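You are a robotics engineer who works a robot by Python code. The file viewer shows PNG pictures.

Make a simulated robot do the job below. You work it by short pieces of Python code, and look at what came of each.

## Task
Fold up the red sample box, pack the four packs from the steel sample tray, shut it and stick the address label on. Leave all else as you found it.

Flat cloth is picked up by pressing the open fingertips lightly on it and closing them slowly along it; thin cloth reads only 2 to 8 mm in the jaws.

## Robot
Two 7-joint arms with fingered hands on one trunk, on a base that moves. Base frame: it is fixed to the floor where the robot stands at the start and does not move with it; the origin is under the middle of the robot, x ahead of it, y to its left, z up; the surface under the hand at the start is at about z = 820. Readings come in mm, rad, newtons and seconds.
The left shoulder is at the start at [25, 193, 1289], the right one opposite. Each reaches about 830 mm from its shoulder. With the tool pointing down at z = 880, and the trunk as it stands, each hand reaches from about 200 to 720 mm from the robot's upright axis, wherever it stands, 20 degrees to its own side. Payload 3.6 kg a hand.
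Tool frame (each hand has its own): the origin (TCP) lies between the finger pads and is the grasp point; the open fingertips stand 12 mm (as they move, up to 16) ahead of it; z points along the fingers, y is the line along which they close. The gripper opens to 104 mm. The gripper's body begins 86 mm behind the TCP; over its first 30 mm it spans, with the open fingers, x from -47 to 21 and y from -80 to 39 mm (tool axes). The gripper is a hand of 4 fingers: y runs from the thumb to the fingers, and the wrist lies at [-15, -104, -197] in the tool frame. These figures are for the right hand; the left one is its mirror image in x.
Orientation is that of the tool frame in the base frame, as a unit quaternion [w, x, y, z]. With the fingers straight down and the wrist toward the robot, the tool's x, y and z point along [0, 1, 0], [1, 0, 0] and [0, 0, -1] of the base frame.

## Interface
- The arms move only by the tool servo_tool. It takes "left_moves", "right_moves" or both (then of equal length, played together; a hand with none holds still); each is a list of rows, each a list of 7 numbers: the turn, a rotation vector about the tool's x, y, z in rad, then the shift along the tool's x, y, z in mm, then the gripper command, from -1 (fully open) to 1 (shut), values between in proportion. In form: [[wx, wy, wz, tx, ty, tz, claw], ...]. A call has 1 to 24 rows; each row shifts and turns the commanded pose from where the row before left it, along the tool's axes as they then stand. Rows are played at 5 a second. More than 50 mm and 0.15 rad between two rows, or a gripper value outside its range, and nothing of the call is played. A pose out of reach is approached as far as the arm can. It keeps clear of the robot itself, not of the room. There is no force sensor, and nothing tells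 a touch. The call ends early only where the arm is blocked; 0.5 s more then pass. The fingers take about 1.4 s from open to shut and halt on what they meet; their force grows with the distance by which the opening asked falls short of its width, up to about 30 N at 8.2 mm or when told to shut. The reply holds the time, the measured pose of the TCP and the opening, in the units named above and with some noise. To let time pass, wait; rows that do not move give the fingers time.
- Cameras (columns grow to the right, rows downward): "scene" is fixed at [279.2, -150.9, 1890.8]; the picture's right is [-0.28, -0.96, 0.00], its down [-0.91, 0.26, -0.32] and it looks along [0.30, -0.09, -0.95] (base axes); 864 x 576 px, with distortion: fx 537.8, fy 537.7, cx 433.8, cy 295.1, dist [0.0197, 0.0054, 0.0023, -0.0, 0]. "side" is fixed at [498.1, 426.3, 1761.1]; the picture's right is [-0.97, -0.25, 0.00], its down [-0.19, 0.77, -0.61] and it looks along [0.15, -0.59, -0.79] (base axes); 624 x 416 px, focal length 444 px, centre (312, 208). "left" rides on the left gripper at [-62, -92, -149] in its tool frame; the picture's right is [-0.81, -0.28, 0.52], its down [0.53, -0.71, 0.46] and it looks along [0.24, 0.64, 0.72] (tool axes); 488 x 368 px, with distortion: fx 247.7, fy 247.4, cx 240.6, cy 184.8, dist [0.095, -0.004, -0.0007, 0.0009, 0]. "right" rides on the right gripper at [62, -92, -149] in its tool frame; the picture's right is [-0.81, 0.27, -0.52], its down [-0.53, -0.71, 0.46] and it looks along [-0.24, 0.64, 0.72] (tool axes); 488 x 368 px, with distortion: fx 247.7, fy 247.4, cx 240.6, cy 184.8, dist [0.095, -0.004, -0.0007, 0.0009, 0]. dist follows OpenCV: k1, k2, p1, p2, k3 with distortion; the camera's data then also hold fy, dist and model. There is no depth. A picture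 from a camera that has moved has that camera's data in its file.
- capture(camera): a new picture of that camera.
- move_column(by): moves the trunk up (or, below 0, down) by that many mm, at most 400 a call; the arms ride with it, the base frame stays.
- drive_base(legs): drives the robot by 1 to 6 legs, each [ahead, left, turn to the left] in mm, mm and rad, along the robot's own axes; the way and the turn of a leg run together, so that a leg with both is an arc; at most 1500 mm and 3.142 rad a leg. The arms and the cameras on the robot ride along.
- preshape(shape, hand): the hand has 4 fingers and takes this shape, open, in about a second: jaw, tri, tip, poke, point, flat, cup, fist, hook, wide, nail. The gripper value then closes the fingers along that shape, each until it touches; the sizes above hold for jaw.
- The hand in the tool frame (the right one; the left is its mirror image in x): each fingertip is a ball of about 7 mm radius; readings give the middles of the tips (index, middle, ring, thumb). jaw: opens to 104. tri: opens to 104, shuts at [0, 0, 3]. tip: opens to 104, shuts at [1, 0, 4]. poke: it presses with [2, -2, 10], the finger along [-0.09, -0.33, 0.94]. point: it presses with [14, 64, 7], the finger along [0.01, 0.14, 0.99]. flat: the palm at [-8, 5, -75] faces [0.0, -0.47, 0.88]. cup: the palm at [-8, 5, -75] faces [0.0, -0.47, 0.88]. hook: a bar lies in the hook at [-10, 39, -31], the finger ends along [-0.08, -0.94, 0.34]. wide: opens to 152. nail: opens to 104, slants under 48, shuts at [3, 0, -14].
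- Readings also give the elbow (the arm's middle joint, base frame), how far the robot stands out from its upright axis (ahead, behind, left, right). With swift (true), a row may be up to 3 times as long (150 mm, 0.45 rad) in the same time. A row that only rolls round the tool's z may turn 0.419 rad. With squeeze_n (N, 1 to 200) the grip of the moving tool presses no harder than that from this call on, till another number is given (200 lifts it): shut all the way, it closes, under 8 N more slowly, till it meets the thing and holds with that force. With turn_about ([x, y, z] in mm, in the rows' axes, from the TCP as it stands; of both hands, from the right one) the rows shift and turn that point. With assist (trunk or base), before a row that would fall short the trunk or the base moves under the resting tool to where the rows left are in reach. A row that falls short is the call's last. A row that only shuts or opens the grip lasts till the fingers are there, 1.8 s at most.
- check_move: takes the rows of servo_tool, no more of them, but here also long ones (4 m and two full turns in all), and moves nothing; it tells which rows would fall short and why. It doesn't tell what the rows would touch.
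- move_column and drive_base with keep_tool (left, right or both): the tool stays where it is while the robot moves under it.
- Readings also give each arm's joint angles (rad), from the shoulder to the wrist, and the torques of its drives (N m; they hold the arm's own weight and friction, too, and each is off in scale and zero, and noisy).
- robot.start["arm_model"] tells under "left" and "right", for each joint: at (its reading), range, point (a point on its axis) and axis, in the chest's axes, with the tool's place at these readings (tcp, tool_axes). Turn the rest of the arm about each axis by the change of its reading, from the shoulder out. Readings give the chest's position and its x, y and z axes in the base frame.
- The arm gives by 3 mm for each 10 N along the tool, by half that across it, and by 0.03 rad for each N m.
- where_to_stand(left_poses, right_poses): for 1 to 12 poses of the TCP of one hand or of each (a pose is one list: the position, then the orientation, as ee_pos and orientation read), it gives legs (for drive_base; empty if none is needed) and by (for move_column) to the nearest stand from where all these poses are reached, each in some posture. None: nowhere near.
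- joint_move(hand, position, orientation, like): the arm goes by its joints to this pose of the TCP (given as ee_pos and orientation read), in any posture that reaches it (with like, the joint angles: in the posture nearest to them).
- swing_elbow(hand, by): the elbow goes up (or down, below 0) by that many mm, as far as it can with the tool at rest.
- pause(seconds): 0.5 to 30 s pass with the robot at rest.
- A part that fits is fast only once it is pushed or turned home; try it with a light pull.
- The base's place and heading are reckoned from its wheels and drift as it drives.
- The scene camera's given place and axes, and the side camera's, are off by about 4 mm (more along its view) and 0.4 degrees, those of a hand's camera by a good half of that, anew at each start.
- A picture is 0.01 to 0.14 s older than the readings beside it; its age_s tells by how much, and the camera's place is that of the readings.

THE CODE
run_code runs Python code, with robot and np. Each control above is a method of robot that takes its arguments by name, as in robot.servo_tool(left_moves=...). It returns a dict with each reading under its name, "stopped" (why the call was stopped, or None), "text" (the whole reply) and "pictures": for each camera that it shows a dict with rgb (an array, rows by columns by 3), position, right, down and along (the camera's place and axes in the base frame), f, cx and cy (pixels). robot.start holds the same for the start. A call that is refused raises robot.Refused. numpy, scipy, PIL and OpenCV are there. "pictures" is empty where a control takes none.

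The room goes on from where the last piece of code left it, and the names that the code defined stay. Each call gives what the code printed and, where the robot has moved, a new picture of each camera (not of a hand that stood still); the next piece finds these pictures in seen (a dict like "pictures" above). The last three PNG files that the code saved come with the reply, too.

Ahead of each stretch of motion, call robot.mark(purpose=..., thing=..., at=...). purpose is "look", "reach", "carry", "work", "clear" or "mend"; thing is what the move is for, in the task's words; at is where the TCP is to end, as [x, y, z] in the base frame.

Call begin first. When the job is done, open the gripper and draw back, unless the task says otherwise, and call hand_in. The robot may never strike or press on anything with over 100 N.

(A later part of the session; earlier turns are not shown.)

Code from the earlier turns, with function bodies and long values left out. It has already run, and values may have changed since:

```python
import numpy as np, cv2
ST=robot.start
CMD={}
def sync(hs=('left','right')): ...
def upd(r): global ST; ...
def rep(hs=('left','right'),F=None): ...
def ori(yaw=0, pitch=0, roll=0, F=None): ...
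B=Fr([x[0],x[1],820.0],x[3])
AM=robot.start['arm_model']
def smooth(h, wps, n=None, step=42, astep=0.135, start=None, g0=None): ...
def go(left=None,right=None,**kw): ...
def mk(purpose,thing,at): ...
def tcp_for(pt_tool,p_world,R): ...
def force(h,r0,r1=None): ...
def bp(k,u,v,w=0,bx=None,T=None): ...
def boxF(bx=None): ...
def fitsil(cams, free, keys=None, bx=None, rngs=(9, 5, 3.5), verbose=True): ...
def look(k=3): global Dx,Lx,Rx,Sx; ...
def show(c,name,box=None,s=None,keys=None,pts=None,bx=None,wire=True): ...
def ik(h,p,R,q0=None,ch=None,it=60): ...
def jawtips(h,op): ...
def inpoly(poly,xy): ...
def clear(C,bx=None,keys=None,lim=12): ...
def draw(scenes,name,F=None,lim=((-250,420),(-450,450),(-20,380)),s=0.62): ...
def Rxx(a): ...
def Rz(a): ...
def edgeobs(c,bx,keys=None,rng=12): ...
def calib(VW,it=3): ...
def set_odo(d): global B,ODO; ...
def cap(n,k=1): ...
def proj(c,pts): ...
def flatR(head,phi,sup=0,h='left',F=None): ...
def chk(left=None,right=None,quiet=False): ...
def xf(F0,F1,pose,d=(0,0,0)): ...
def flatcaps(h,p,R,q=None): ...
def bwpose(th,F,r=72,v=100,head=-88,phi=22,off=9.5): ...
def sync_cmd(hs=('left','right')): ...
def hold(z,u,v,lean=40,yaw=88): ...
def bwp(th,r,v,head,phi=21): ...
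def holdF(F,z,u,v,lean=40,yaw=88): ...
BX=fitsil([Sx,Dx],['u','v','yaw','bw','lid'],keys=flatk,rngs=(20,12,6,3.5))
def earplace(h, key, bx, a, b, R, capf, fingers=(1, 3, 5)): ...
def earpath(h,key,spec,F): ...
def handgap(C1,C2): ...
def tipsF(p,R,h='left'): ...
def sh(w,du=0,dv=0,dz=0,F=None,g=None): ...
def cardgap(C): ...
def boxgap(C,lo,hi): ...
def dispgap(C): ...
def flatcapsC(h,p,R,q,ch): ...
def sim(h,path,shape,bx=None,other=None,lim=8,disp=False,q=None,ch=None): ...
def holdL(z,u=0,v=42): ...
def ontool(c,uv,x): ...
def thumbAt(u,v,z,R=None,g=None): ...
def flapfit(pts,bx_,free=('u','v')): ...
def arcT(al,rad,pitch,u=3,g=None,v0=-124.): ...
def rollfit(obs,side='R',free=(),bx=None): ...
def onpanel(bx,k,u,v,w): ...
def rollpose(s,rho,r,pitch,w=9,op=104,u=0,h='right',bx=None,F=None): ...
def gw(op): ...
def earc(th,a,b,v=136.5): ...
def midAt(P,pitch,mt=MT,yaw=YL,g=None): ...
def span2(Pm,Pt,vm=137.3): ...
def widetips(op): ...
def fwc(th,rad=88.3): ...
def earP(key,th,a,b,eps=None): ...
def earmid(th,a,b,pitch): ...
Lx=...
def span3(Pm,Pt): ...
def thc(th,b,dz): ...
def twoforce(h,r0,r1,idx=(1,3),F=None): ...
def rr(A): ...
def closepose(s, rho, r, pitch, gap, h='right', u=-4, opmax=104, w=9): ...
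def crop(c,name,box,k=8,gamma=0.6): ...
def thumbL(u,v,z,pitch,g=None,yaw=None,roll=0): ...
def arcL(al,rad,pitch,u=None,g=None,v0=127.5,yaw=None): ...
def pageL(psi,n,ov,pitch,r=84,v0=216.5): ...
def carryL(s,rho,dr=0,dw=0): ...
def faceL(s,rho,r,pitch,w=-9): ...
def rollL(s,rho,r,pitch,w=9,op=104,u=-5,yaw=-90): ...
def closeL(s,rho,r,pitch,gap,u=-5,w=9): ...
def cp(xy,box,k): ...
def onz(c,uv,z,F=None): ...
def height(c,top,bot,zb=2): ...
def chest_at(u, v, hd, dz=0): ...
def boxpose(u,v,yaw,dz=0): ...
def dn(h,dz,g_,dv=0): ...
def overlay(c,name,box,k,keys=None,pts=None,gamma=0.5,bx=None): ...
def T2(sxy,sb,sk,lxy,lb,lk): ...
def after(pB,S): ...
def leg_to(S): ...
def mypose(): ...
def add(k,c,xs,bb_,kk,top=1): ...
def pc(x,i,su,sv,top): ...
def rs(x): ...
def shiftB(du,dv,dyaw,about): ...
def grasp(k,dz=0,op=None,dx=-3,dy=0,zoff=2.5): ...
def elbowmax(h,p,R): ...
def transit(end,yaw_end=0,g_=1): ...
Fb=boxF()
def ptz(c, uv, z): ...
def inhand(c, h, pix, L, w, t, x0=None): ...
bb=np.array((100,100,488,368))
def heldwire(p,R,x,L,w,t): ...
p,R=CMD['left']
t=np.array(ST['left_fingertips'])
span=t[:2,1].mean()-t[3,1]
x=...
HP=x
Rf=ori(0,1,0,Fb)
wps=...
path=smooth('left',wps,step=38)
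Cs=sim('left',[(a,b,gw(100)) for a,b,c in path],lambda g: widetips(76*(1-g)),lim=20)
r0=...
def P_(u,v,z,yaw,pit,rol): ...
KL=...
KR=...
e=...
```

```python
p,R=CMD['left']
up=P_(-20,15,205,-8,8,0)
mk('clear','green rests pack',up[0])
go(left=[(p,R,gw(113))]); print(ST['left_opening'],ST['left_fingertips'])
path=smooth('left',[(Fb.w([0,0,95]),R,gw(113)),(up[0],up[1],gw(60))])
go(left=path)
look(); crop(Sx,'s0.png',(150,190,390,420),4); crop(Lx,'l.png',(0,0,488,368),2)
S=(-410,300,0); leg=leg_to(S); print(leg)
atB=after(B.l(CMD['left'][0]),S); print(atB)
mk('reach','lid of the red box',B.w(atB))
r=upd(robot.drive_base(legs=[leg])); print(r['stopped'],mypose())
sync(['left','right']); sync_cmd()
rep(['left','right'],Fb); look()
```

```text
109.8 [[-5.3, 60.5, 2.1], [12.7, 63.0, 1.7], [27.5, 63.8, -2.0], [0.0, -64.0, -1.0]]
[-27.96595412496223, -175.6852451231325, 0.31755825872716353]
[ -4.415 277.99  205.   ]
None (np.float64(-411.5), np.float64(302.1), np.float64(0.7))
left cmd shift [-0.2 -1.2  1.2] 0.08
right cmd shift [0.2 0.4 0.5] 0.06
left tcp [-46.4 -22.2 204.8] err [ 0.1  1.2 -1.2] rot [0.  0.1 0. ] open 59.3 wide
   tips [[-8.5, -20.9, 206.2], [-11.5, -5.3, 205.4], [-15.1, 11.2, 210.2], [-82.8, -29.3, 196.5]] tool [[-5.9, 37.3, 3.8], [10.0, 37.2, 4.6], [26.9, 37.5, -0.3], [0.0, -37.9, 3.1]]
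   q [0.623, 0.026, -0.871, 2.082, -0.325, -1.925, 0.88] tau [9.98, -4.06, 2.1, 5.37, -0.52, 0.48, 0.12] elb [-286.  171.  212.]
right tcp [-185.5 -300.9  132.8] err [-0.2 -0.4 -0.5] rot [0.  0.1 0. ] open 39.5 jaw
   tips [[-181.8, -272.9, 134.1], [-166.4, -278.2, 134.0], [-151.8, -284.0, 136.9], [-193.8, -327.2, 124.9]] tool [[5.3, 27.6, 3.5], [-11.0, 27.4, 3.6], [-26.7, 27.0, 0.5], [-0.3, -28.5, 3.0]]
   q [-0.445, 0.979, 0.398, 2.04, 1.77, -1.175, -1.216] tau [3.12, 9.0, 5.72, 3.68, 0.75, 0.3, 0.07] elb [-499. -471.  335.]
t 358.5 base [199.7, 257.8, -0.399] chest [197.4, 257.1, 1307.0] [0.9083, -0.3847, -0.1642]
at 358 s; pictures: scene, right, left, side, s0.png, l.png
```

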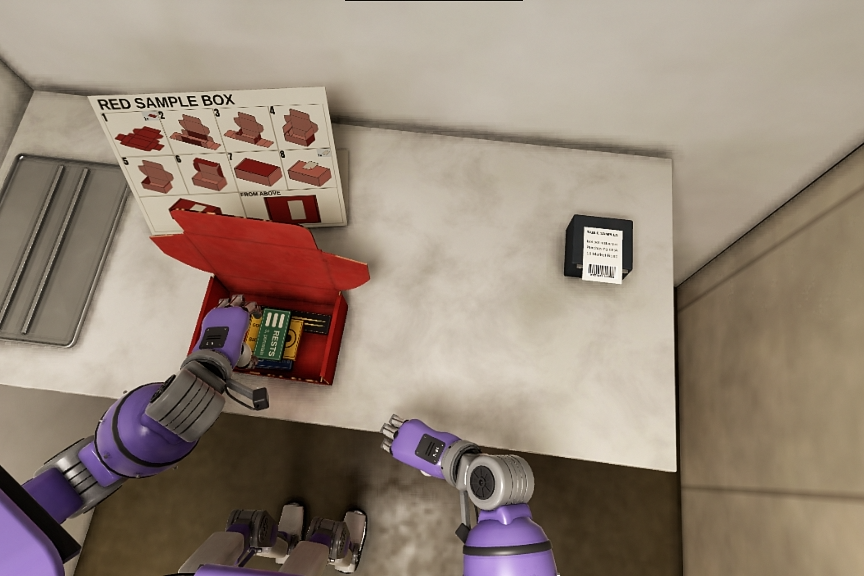

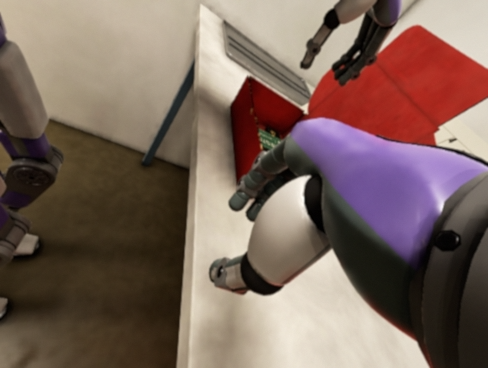

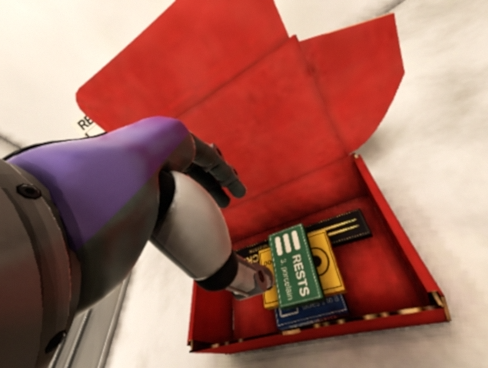

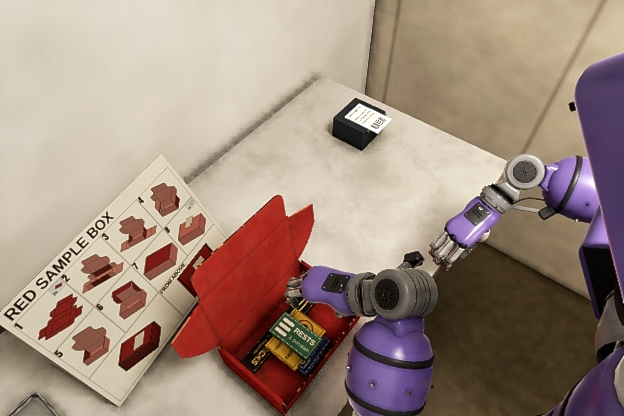

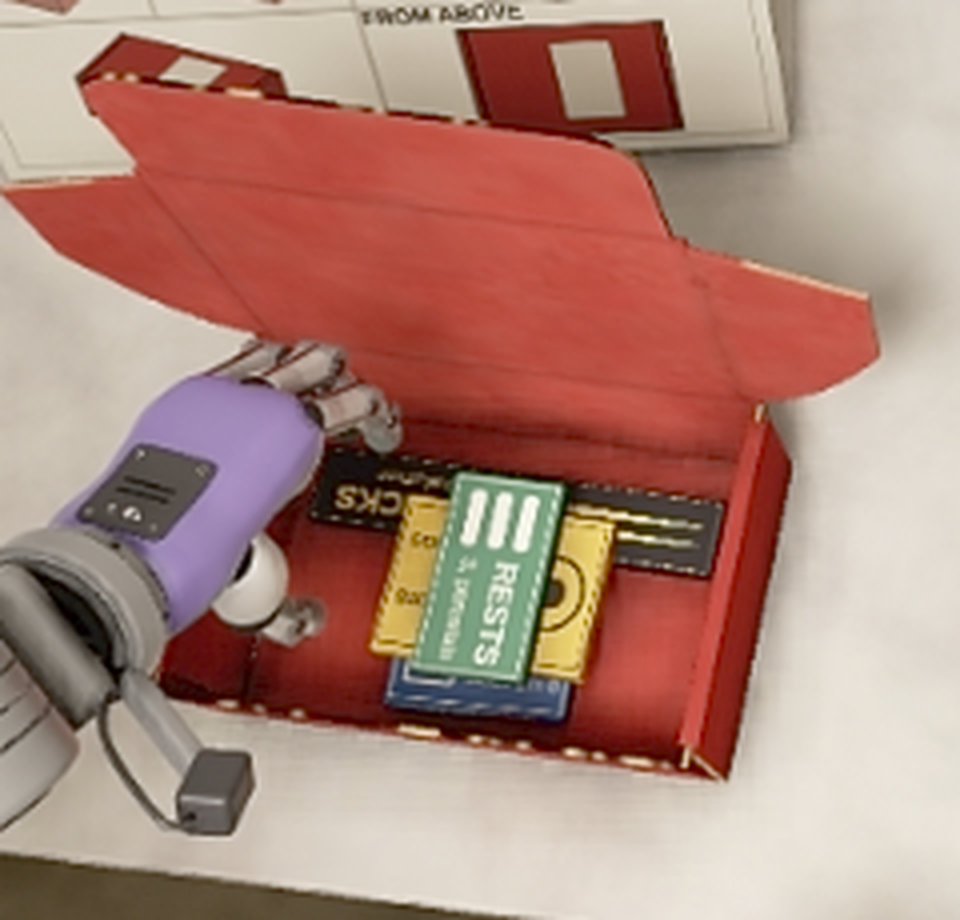

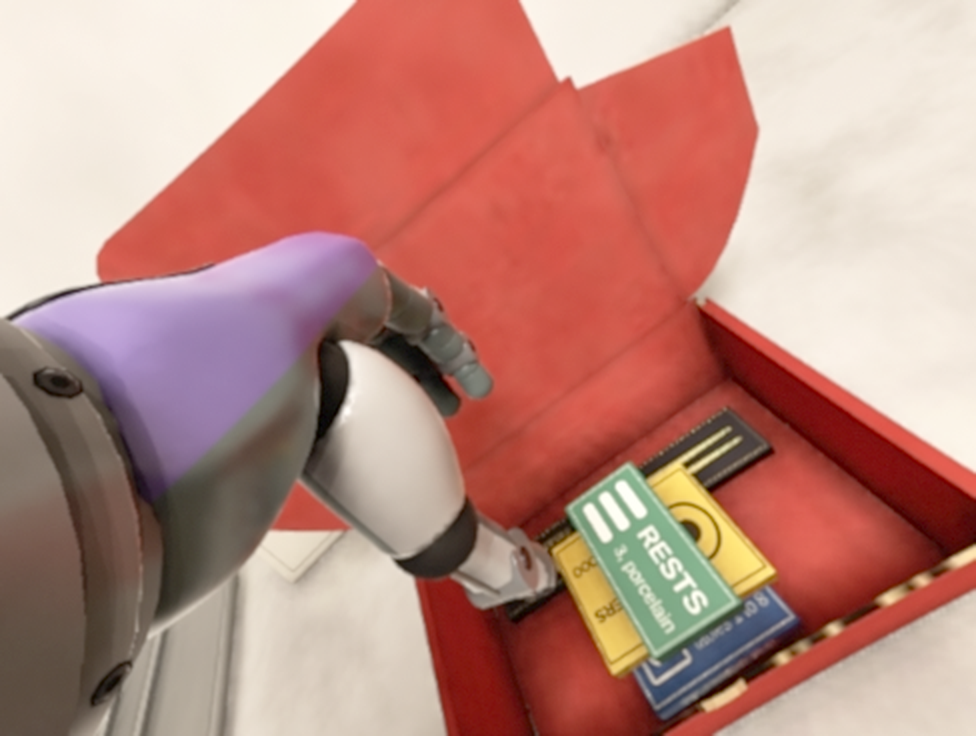

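```python
KS=['base','bw','lid','tuck','dL','dR','fw','sL','sR','tL','tR']
show(Lx,'l.png',keys=KS)
show(Rx,'r.png',(160,0,488,250),4,keys=KS)
show(Sx,'s.png',(130,190,390,420),4,keys=KS)
```

```text
at 358 s; pictures: l.png, r.png, s.png
```

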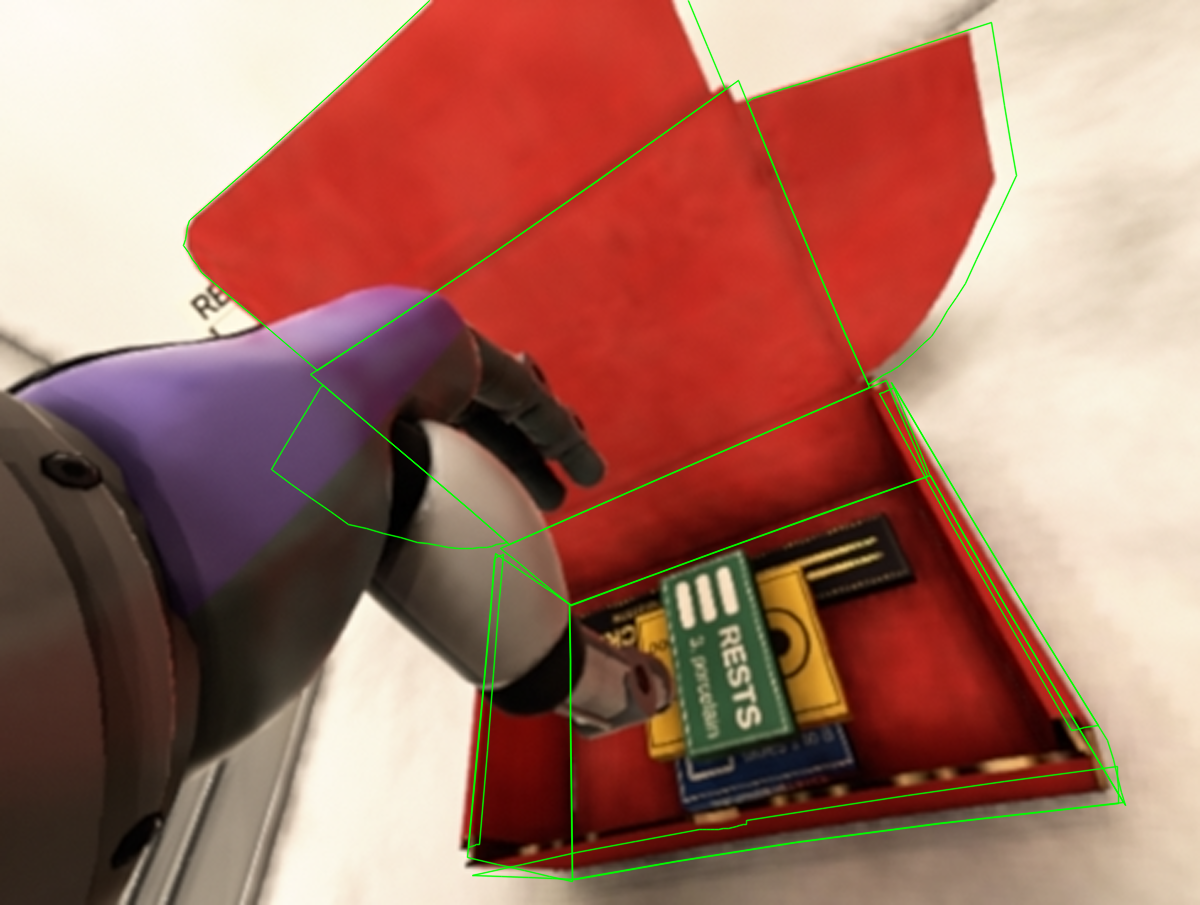

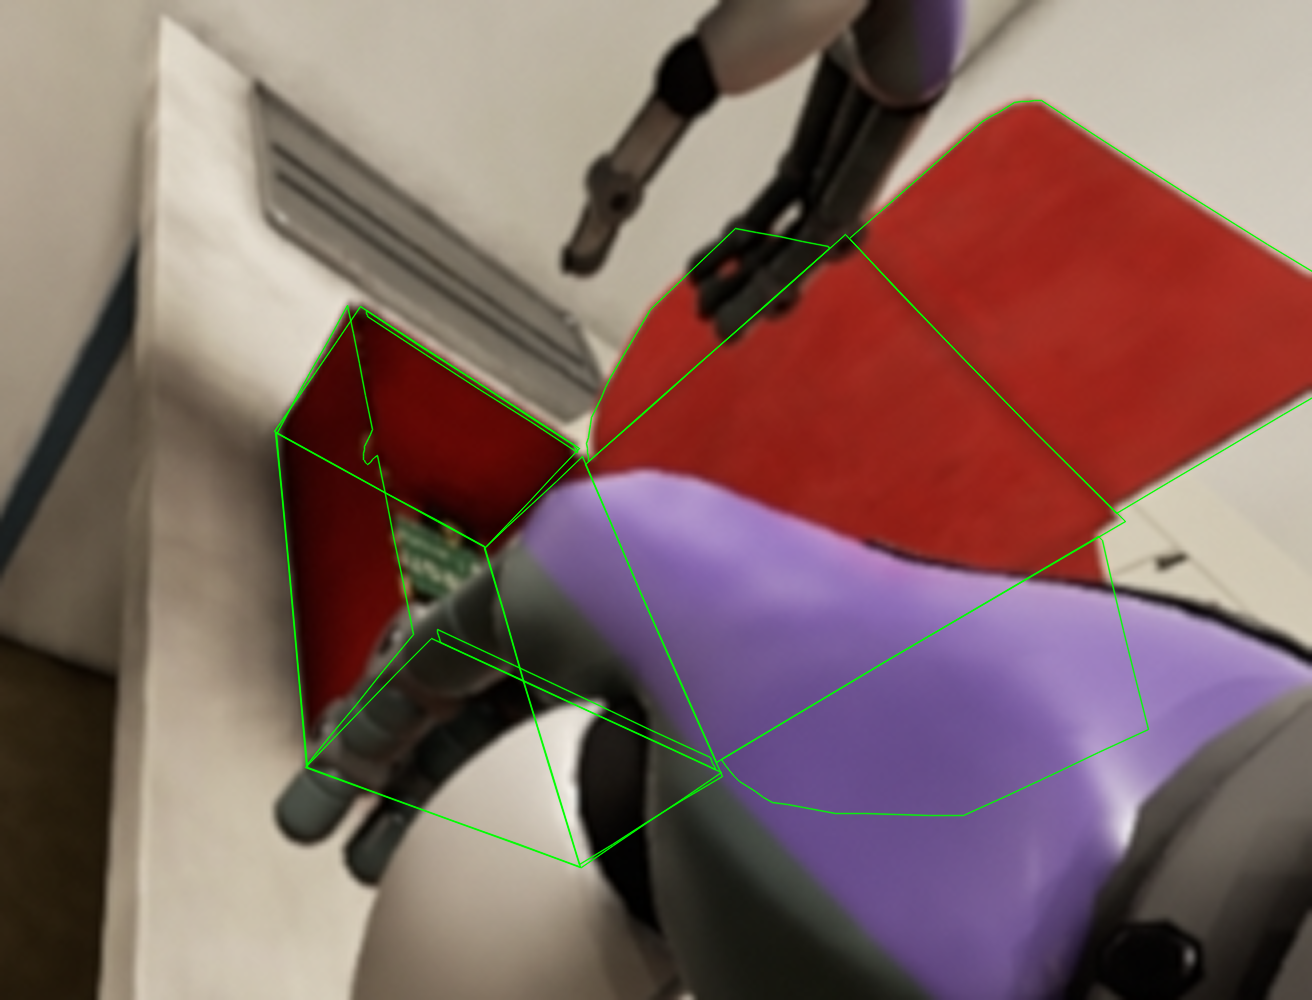

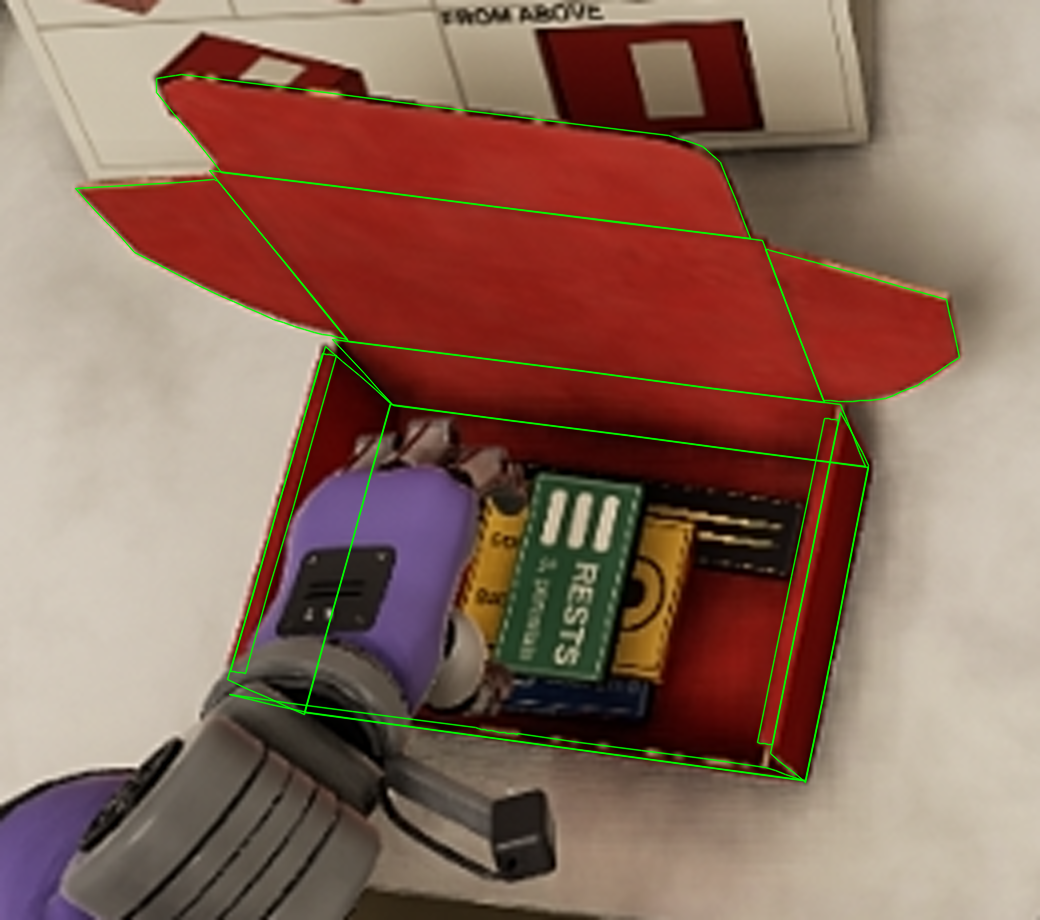

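```python
KF=['base','bw','lid','tuck','dL','dR','fw','sL','sR']
b1=fitsil([Sx,Dx],['u','v','yaw','bw','lid','fw'],KF,BX)
b2=fitsil([Lx,Rx],['u','v','yaw'],KF,b1,rngs=(12,7,4))
b3=fitsil([Lx],['u','v','yaw','z'],KF,b2,rngs=(7,4))
b4=fitsil([Rx],['u','v','yaw','z'],KF,b2,rngs=(7,4))
b5=fitsil([Lx,Rx],['u','v','yaw','z','lid','fw','tuck'],KF,b2,rngs=(7,4))
show(Lx,'l.png',keys=KS,bx=b5)
show(Rx,'r.png',(160,0,488,250),4,keys=KS,bx=b5)
```

```text
{'u': (42.5, 1.0), 'v': (304.5, 0.3), 'yaw': (-0.5, 0.1), 'bw': (85.0, 0.8), 'lid': (-0.9, 0.8), 'fw': (85.0, 50.0)} n [147, 104] rms 0.62
{'u': (45.9, 0.2), 'v': (308.3, 0.1), 'yaw': (0.1, 0.1)} n [168, 117] rms 1.04
{'u': (47.9, 0.2), 'v': (307.9, 0.1), 'yaw': (-0.0, 0.1), 'z': (0.6, 0.1)} n [163] rms 0.91
{'u': (44.8, 0.9), 'v': (309.8, 0.8), 'yaw': (-0.4, 0.2), 'z': (1.1, 0.2)} n [118] rms 0.52
{'u': (46.2, 0.4), 'v': (308.1, 0.1), 'yaw': (0.2, 0.1), 'z': (0.9, 0.1), 'lid': (-0.3, 0.4), 'fw': (87.0, 0.5), 'tuck': (-0.1, 1.4)} n [165, 123] rms 0.89
at 358 s; pictures: l.png, r.png
```

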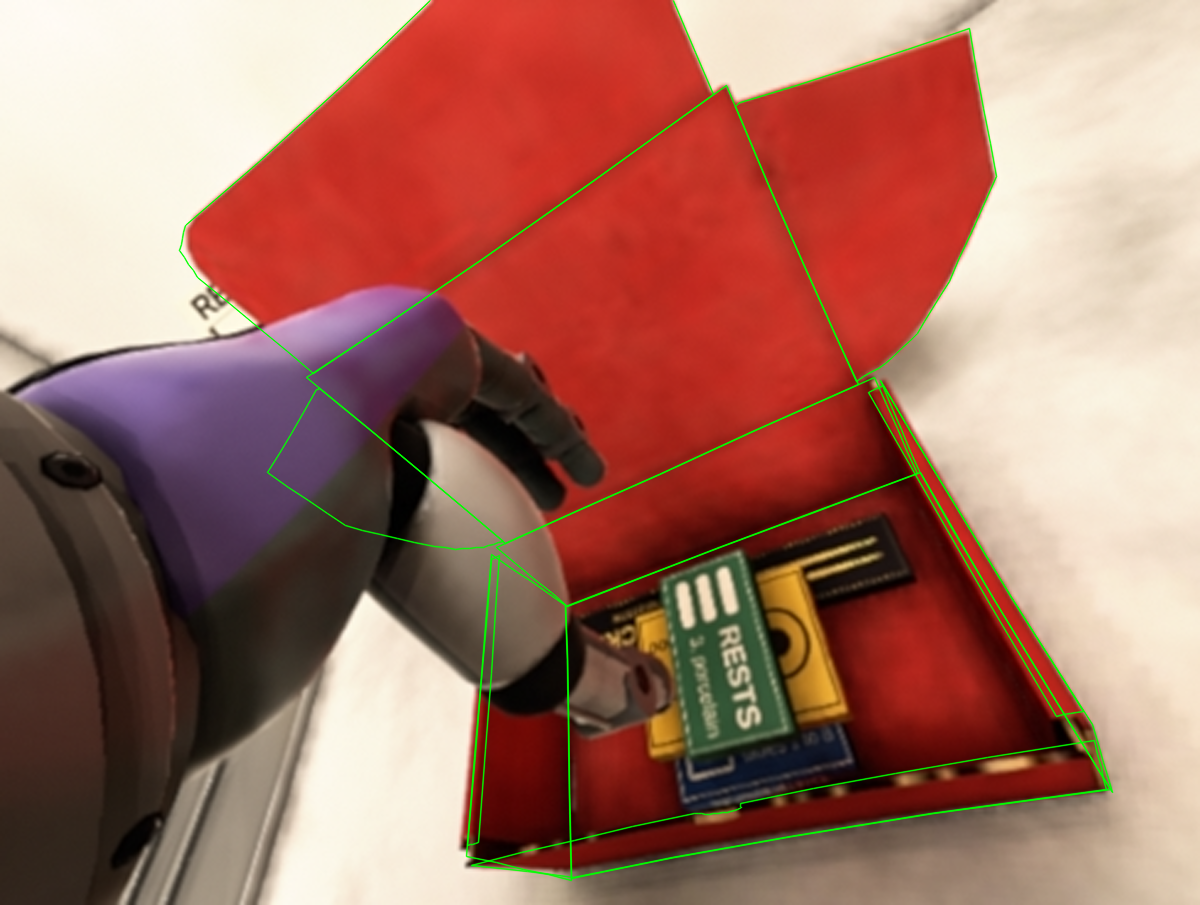

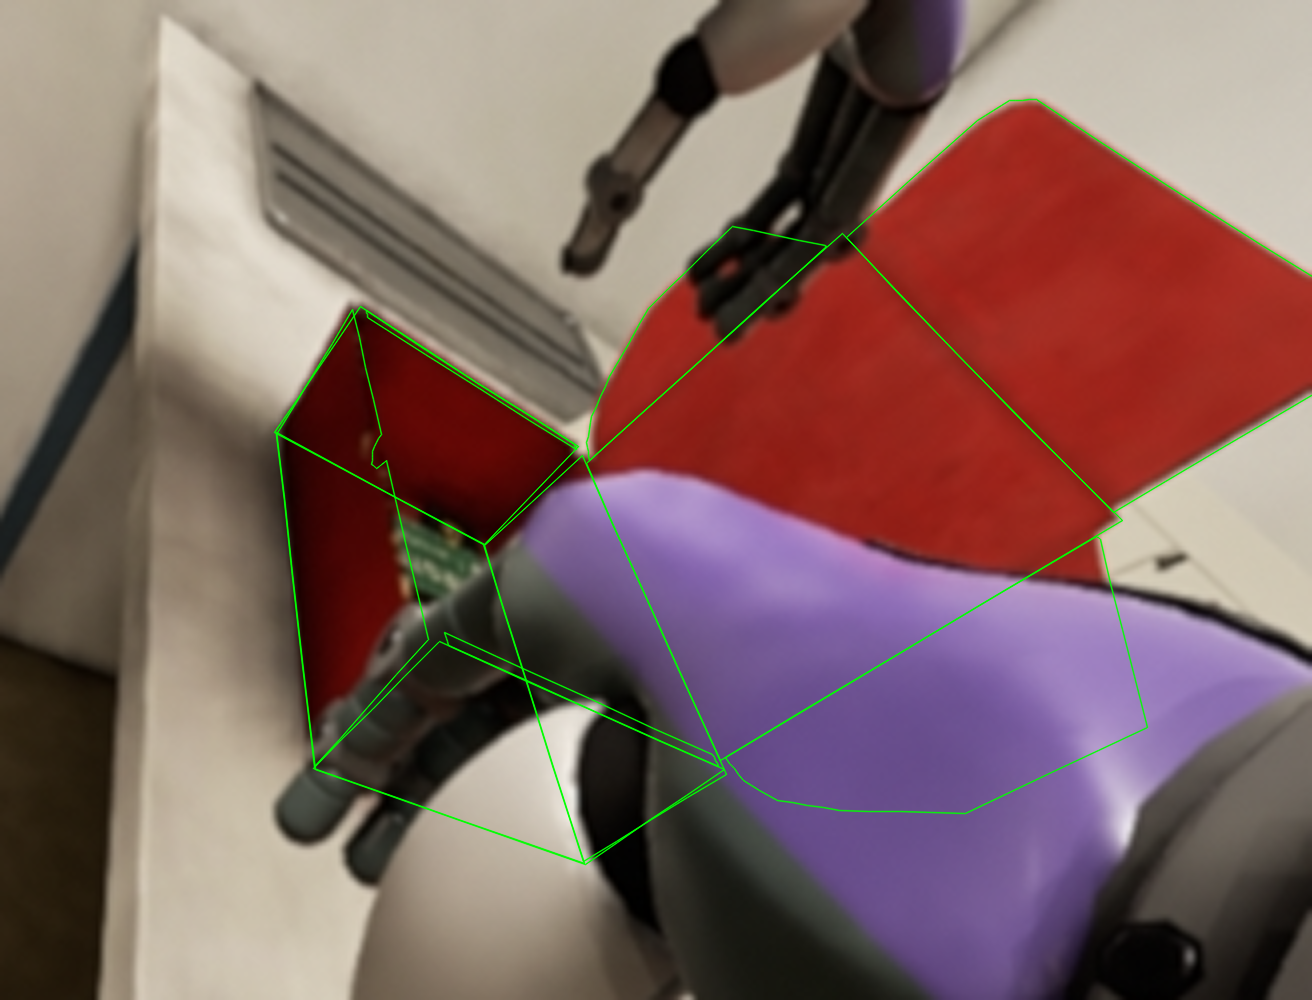

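```python
BX.update(u=43.0,v=305.0,yaw=-0.55,bw=85.5,lid=-1.0,fw=84.5)
shiftB(3.5,3.3,0.55,(43,305)); Fb=boxF(); look()
bt=fitsil([Lx,Rx],['u','v','yaw'],KF,BX,rngs=(7,4)); bt=fitsil([Sx,Dx],['u','v','yaw'],KF,BX)
def st_(phi=None,**k):
    b=dict(BX); b.update(k)
    if phi is not None: b['lid']=180-b['bw']-phi
    return b
WT=lambda g: widetips(76*(1-g))
def tuckpose(phi,tau,pit,r=57,v=6,off=(0,0,0),g=None):
    b=st_(phi,tuck=tau); R=ori(0,pit,0,Fb); return (tcp_for([2,-0.5,3.5],bp('tuck',327+r,v,bx=b),R)+Fb.R@np.array(off,float),R,g)
ap=[(Fb.w([15,-5,295]),ori(3,14,0,Fb),gw(56)),tuckpose(95.5,0,16,off=(-38,0,36),g=gw(56)),tuckpose(95.5,0,12,off=(-6,0,26),g=gw(50)),tuckpose(95.5,0,10,g=gw(30))]
pathA=smooth('left',ap,step=36)
sim('left',pathA,WT,lim=14)
seq=[(89,2,12),(84.5,6,18),(86,20,27),(89,40,41),(92,60,54),(94,80,66),(95,96,75),(95,108,80)]
pathB=[tuckpose(a,b,c,g=1.0) for a,b,c in seq]
sim('left',pathB,WT,bx=[st_(a,tuck=b) for a,b,c in seq],lim=14)
chk(left=pathA+pathB)
```

```text
{'u': (43.5, 0.3), 'v': (305.0, 0.1), 'yaw': (-0.5, 0.1)} n [168, 119] rms 0.97
{'u': (44.2, 0.2), 'v': (304.5, 0.3), 'yaw': (-0.5, 0.1)} n [142, 103] rms 0.64
0 [[-5.0, -5.0, 226.0], [-75.0, -27.0, 216.0]] ik 0 q4 2.1 {}  
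1 [[14.0, -0.0, 256.0], [-55.0, -19.0, 244.0]] ik 0 q4 2.1 {}  
2 [[36.0, 5.0, 284.0], [-33.0, -11.0, 269.0]] ik 0 q4 2.08 {}  
3 [[59.0, 10.0, 310.0], [-9.0, -4.0, 294.0]] ik 0 q4 2.04 {}  
4 [[85.0, 13.0, 339.0], [17.0, 1.0, 321.0]] ik 0 q4 1.97 {}  
5 [[115.0, 15.0, 346.0], [49.0, 4.0, 329.0]] ik 0 q4 1.85 {}  
6 [[135.0, 15.0, 325.0], [80.0, 4.0, 316.0]] ik 0 q4 1.7 {'tuck/i2': 14}  
7 [[132.0, 15.0, 306.0], [88.0, 4.0, 299.0]] ik 0 q4 1.67 {'tuck/i2': 12, 'tuck/m2': 12, 'tuck/r2': 11, 'tuck/t2': 11}  
0 [[90.0, 15.0, 304.0], [76.0, 4.0, 302.0]] ik 0 q4 1.81 {'tuck/i2': -3, 'tuck/m2': -2, 'tuck/r2': -2, 'tuck/t1': 13, 'tuck/t2': -3}  
1 [[69.0, 15.0, 303.0], [55.0, 4.0, 300.0]] ik 0 q4 1.97 {'tuck/i2': -3, 'tuck/m2': -2, 'tuck/r2': -2, 'tuck/t1': 12, 'tuck/t2': -3}  
2 [[61.0, 15.0, 301.0], [48.0, 4.0, 295.0]] ik 0 q4 2.07 {'tuck/i2': -3, 'tuck/m2': -2, 'tuck/r2': -2, 'tuck/t1': 11, 'tuck/t2': -3}  
3 [[54.0, 15.0, 294.0], [43.0, 4.0, 285.0]] ik 0 q4 2.12 {'tuck/i2': -2, 'tuck/m2': -2, 'tuck/r2': -2, 'tuck/t1': 10, 'tuck/t2': -3}  
4 [[51.0, 15.0, 282.0], [42.0, 4.0, 271.0]] ik 0 q4 2.07 {'tuck/i2': -2, 'tuck/m2': -2, 'tuck/r2': -2, 'tuck/t1': 9, 'tuck/t2': -3}  
5 [[48.0, 15.0, 266.0], [41.0, 4.0, 254.0]] ik 0 q4 1.93 {'tuck/i2': -3, 'tuck/m2': -2, 'tuck/r2': -2, 'tuck/t1': 7, 'tuck/t2': -3}  
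6 [[48.0, 15.0, 252.0], [43.0, 4.0, 238.0]] ik 0 q4 1.77 {'tuck/i2': -3, 'tuck/m2': -2, 'tuck/r2': -2, 'tuck/t1': 5, 'tuck/t2': -3}  
7 [[49.0, 15.0, 240.0], [45.0, 4.0, 226.0]] ik 0 q4 1.64 {'tuck/i2': -3, 'tuck/m2': -3, 'tuck/r2': -2, 'tuck/t1': 2, 'tuck/t2': -4}  
every row is in reach
at 358 s; pictures: scene, side
```

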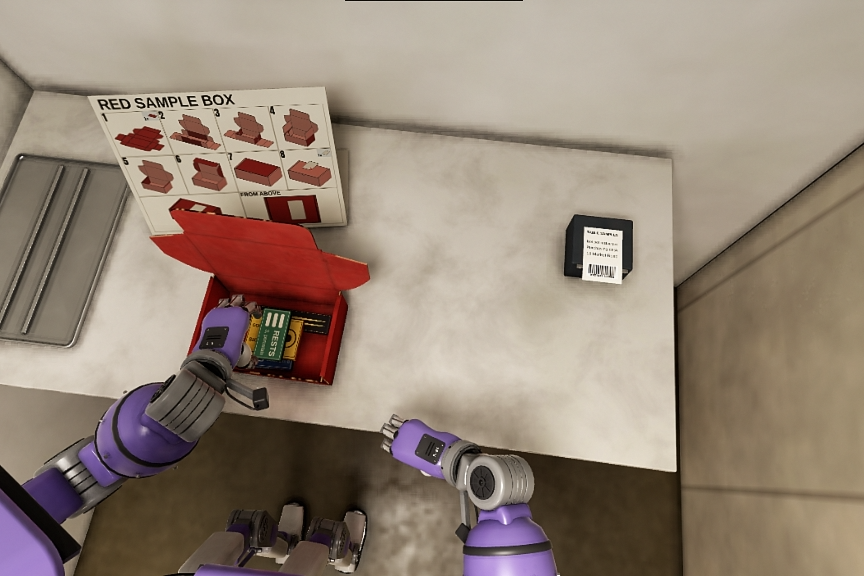

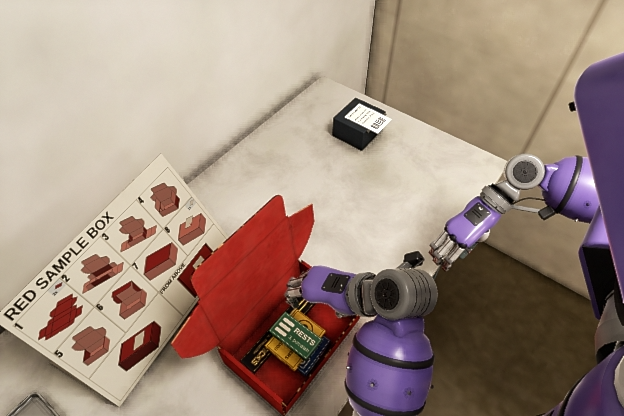

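```python
mk('reach','tuck flap of the red box',pathA[-1][0])
r0=dict(ST)
go(left=pathA)
r1=dict(ST)
go(left=[(pathA[-1][0],pathA[-1][1],1.0)],squeeze_n=20)
rep(['left'],Fb); print(force('left',r1)); look()
show(Lx,'l.png',keys=KS)
show(Dx,'d.png',(130,150,430,416),4,keys=KS)
```

```text
left tcp [107.2   5.5 305.9] err [-2.2  1.5  0.1] rot [ 0.3  0.4 -0.2] open 0.2 wide
   tips [[110.2, 3.6, 303.5], [111.5, 16.7, 303.6], [112.2, 32.5, 307.0], [98.2, 6.6, 302.4]] tool [[-1.9, 2.6, 2.9], [11.2, 3.8, 3.0], [27.0, 5.0, -0.1], [1.0, -9.5, 1.9]]
   q [1.183, 0.199, -0.829, 1.669, 0.29, -1.653, 0.822] tau [18.06, -1.13, 5.88, 5.05, -0.71, 0.74, 0.19] elb [-172.  226.  338.]
t 362.8 base [199.5, 257.4, -0.397] chest [195.9, 256.1, 1308.4] [0.9083, -0.3844, -0.165]
[ 0.8 -0.7 -3.3]
at 363 s; pictures: scene, left, side, l.png, d.png
```

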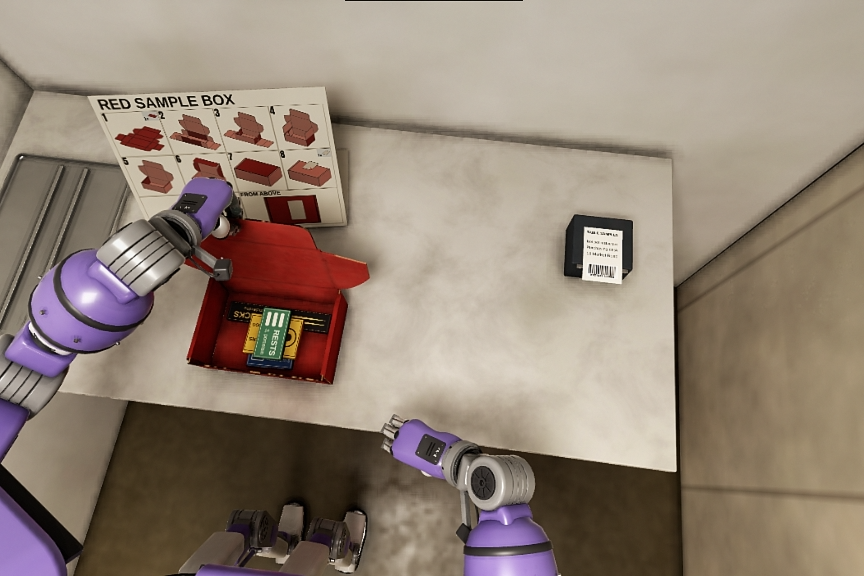

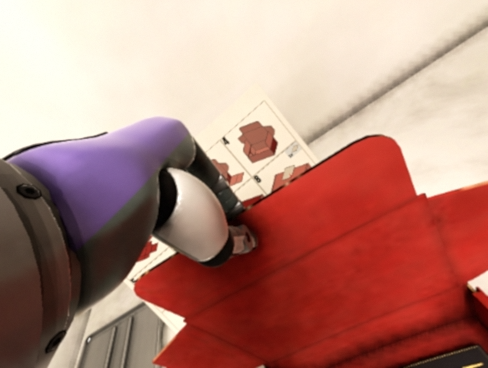

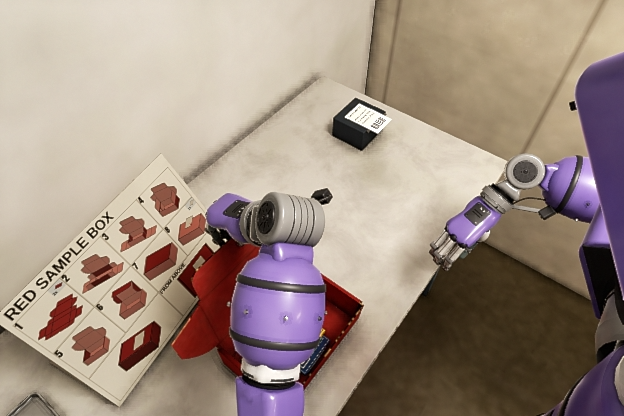

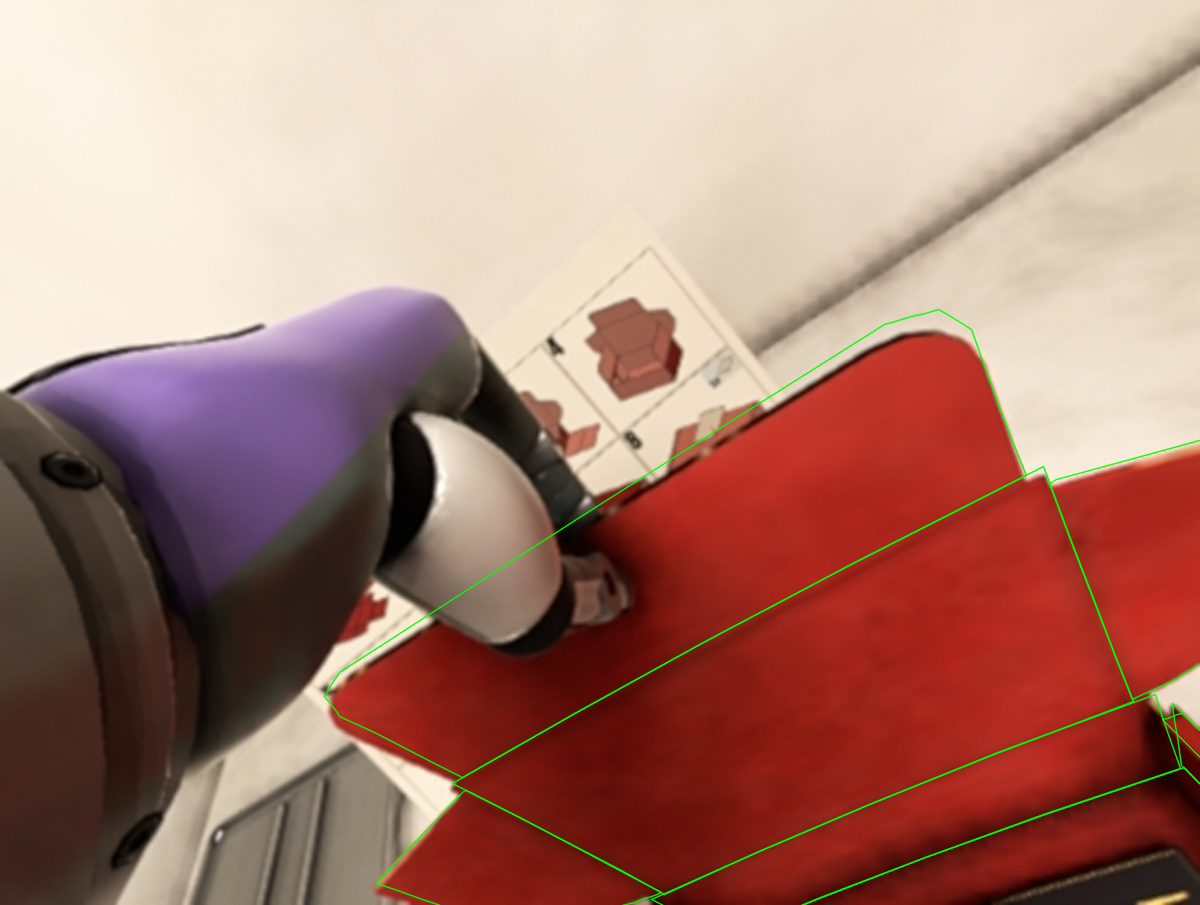

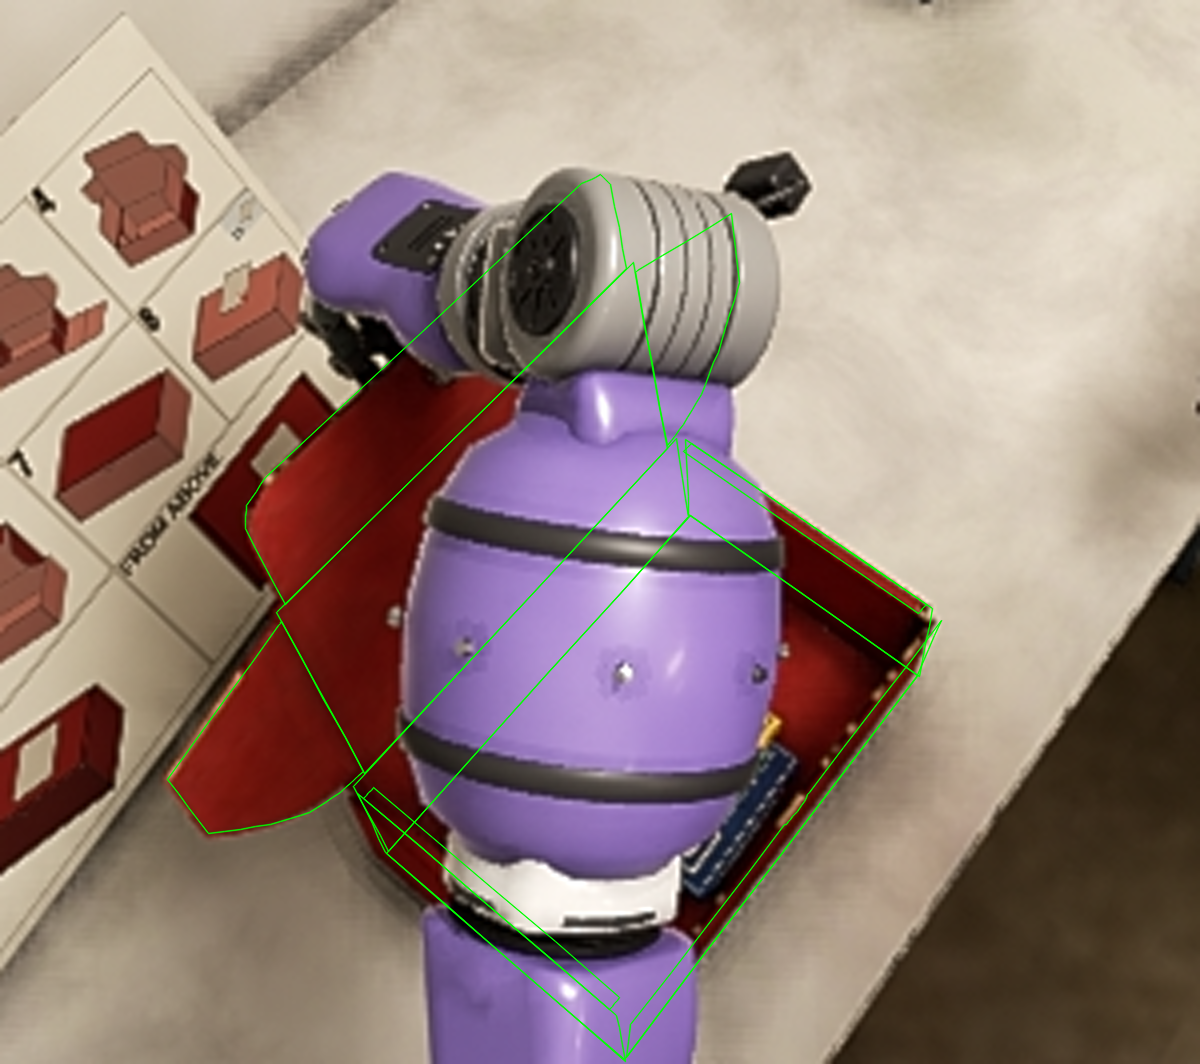

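```python
def tuckpose(phi,tau,pit,r=57.5,v=6,off=(0,0,0),g=None):
    b=st_(phi,tuck=tau); R=ori(0,pit,0,Fb); return (tcp_for([2,-3,2.8],bp('tuck',327+r,v,bx=b),R)+Fb.R@np.array(off,float),R,g)
seq=[(89,2,12),(84.5,6,18),(86,20,27),(89,42,42)]
path=smooth('left',[tuckpose(a,b,c,g=1.0) for a,b,c in seq],step=20,astep=0.12)
print(len(path))
mk('work','fold the tuck flap',tuckpose(95,108,80)[0])
r1=dict(ST)
go(left=path)
rep(['left'],Fb); print(force('left',r1)); look()
b=fitsil([Sx,Dx,Rx],['u','v','yaw','lid','tuck'],KF,st_(89,tuck=42))
show(Rx,'r.png',(160,0,488,250),4,keys=KS,bx=b)
show(Sx,'s.png',(130,190,390,420),4,keys=KS,bx=b)
```

```text
7
left tcp [ 45.5   3.6 299.4] err [-1.4 -0.4  7. ] rot [-0.1 -0.4 -0.2] open 0.0 wide
   tips [[52.9, -1.1, 300.4], [51.3, 14.6, 299.1], [49.2, 30.6, 302.8], [40.3, 3.0, 294.0]] tool [[-4.7, 6.1, 4.3], [11.0, 4.1, 4.1], [27.0, 5.0, -0.1], [-0.6, -7.5, 0.4]]
   q [0.909, 0.394, -1.107, 2.131, -0.403, -1.489, 1.131] tau [7.4, 0.86, 1.51, 1.56, 1.19, -0.32, 0.1] elb [-234.  279.  278.]
t 364.6 base [199.5, 257.4, -0.397] chest [194.5, 256.6, 1308.0] [0.9086, -0.3845, -0.1632]
[ 0.6 -0.4 12.4]
{'u': (24.0, 0.6), 'v': (295.9, 0.3), 'yaw': (4.4, 0.1), 'lid': (3.1, 0.3), 'tuck': (36.1, 1.1)} n [75, 82, 54] rms 0.87
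at 365 s; pictures: scene, left, side, r.png, s.png
```

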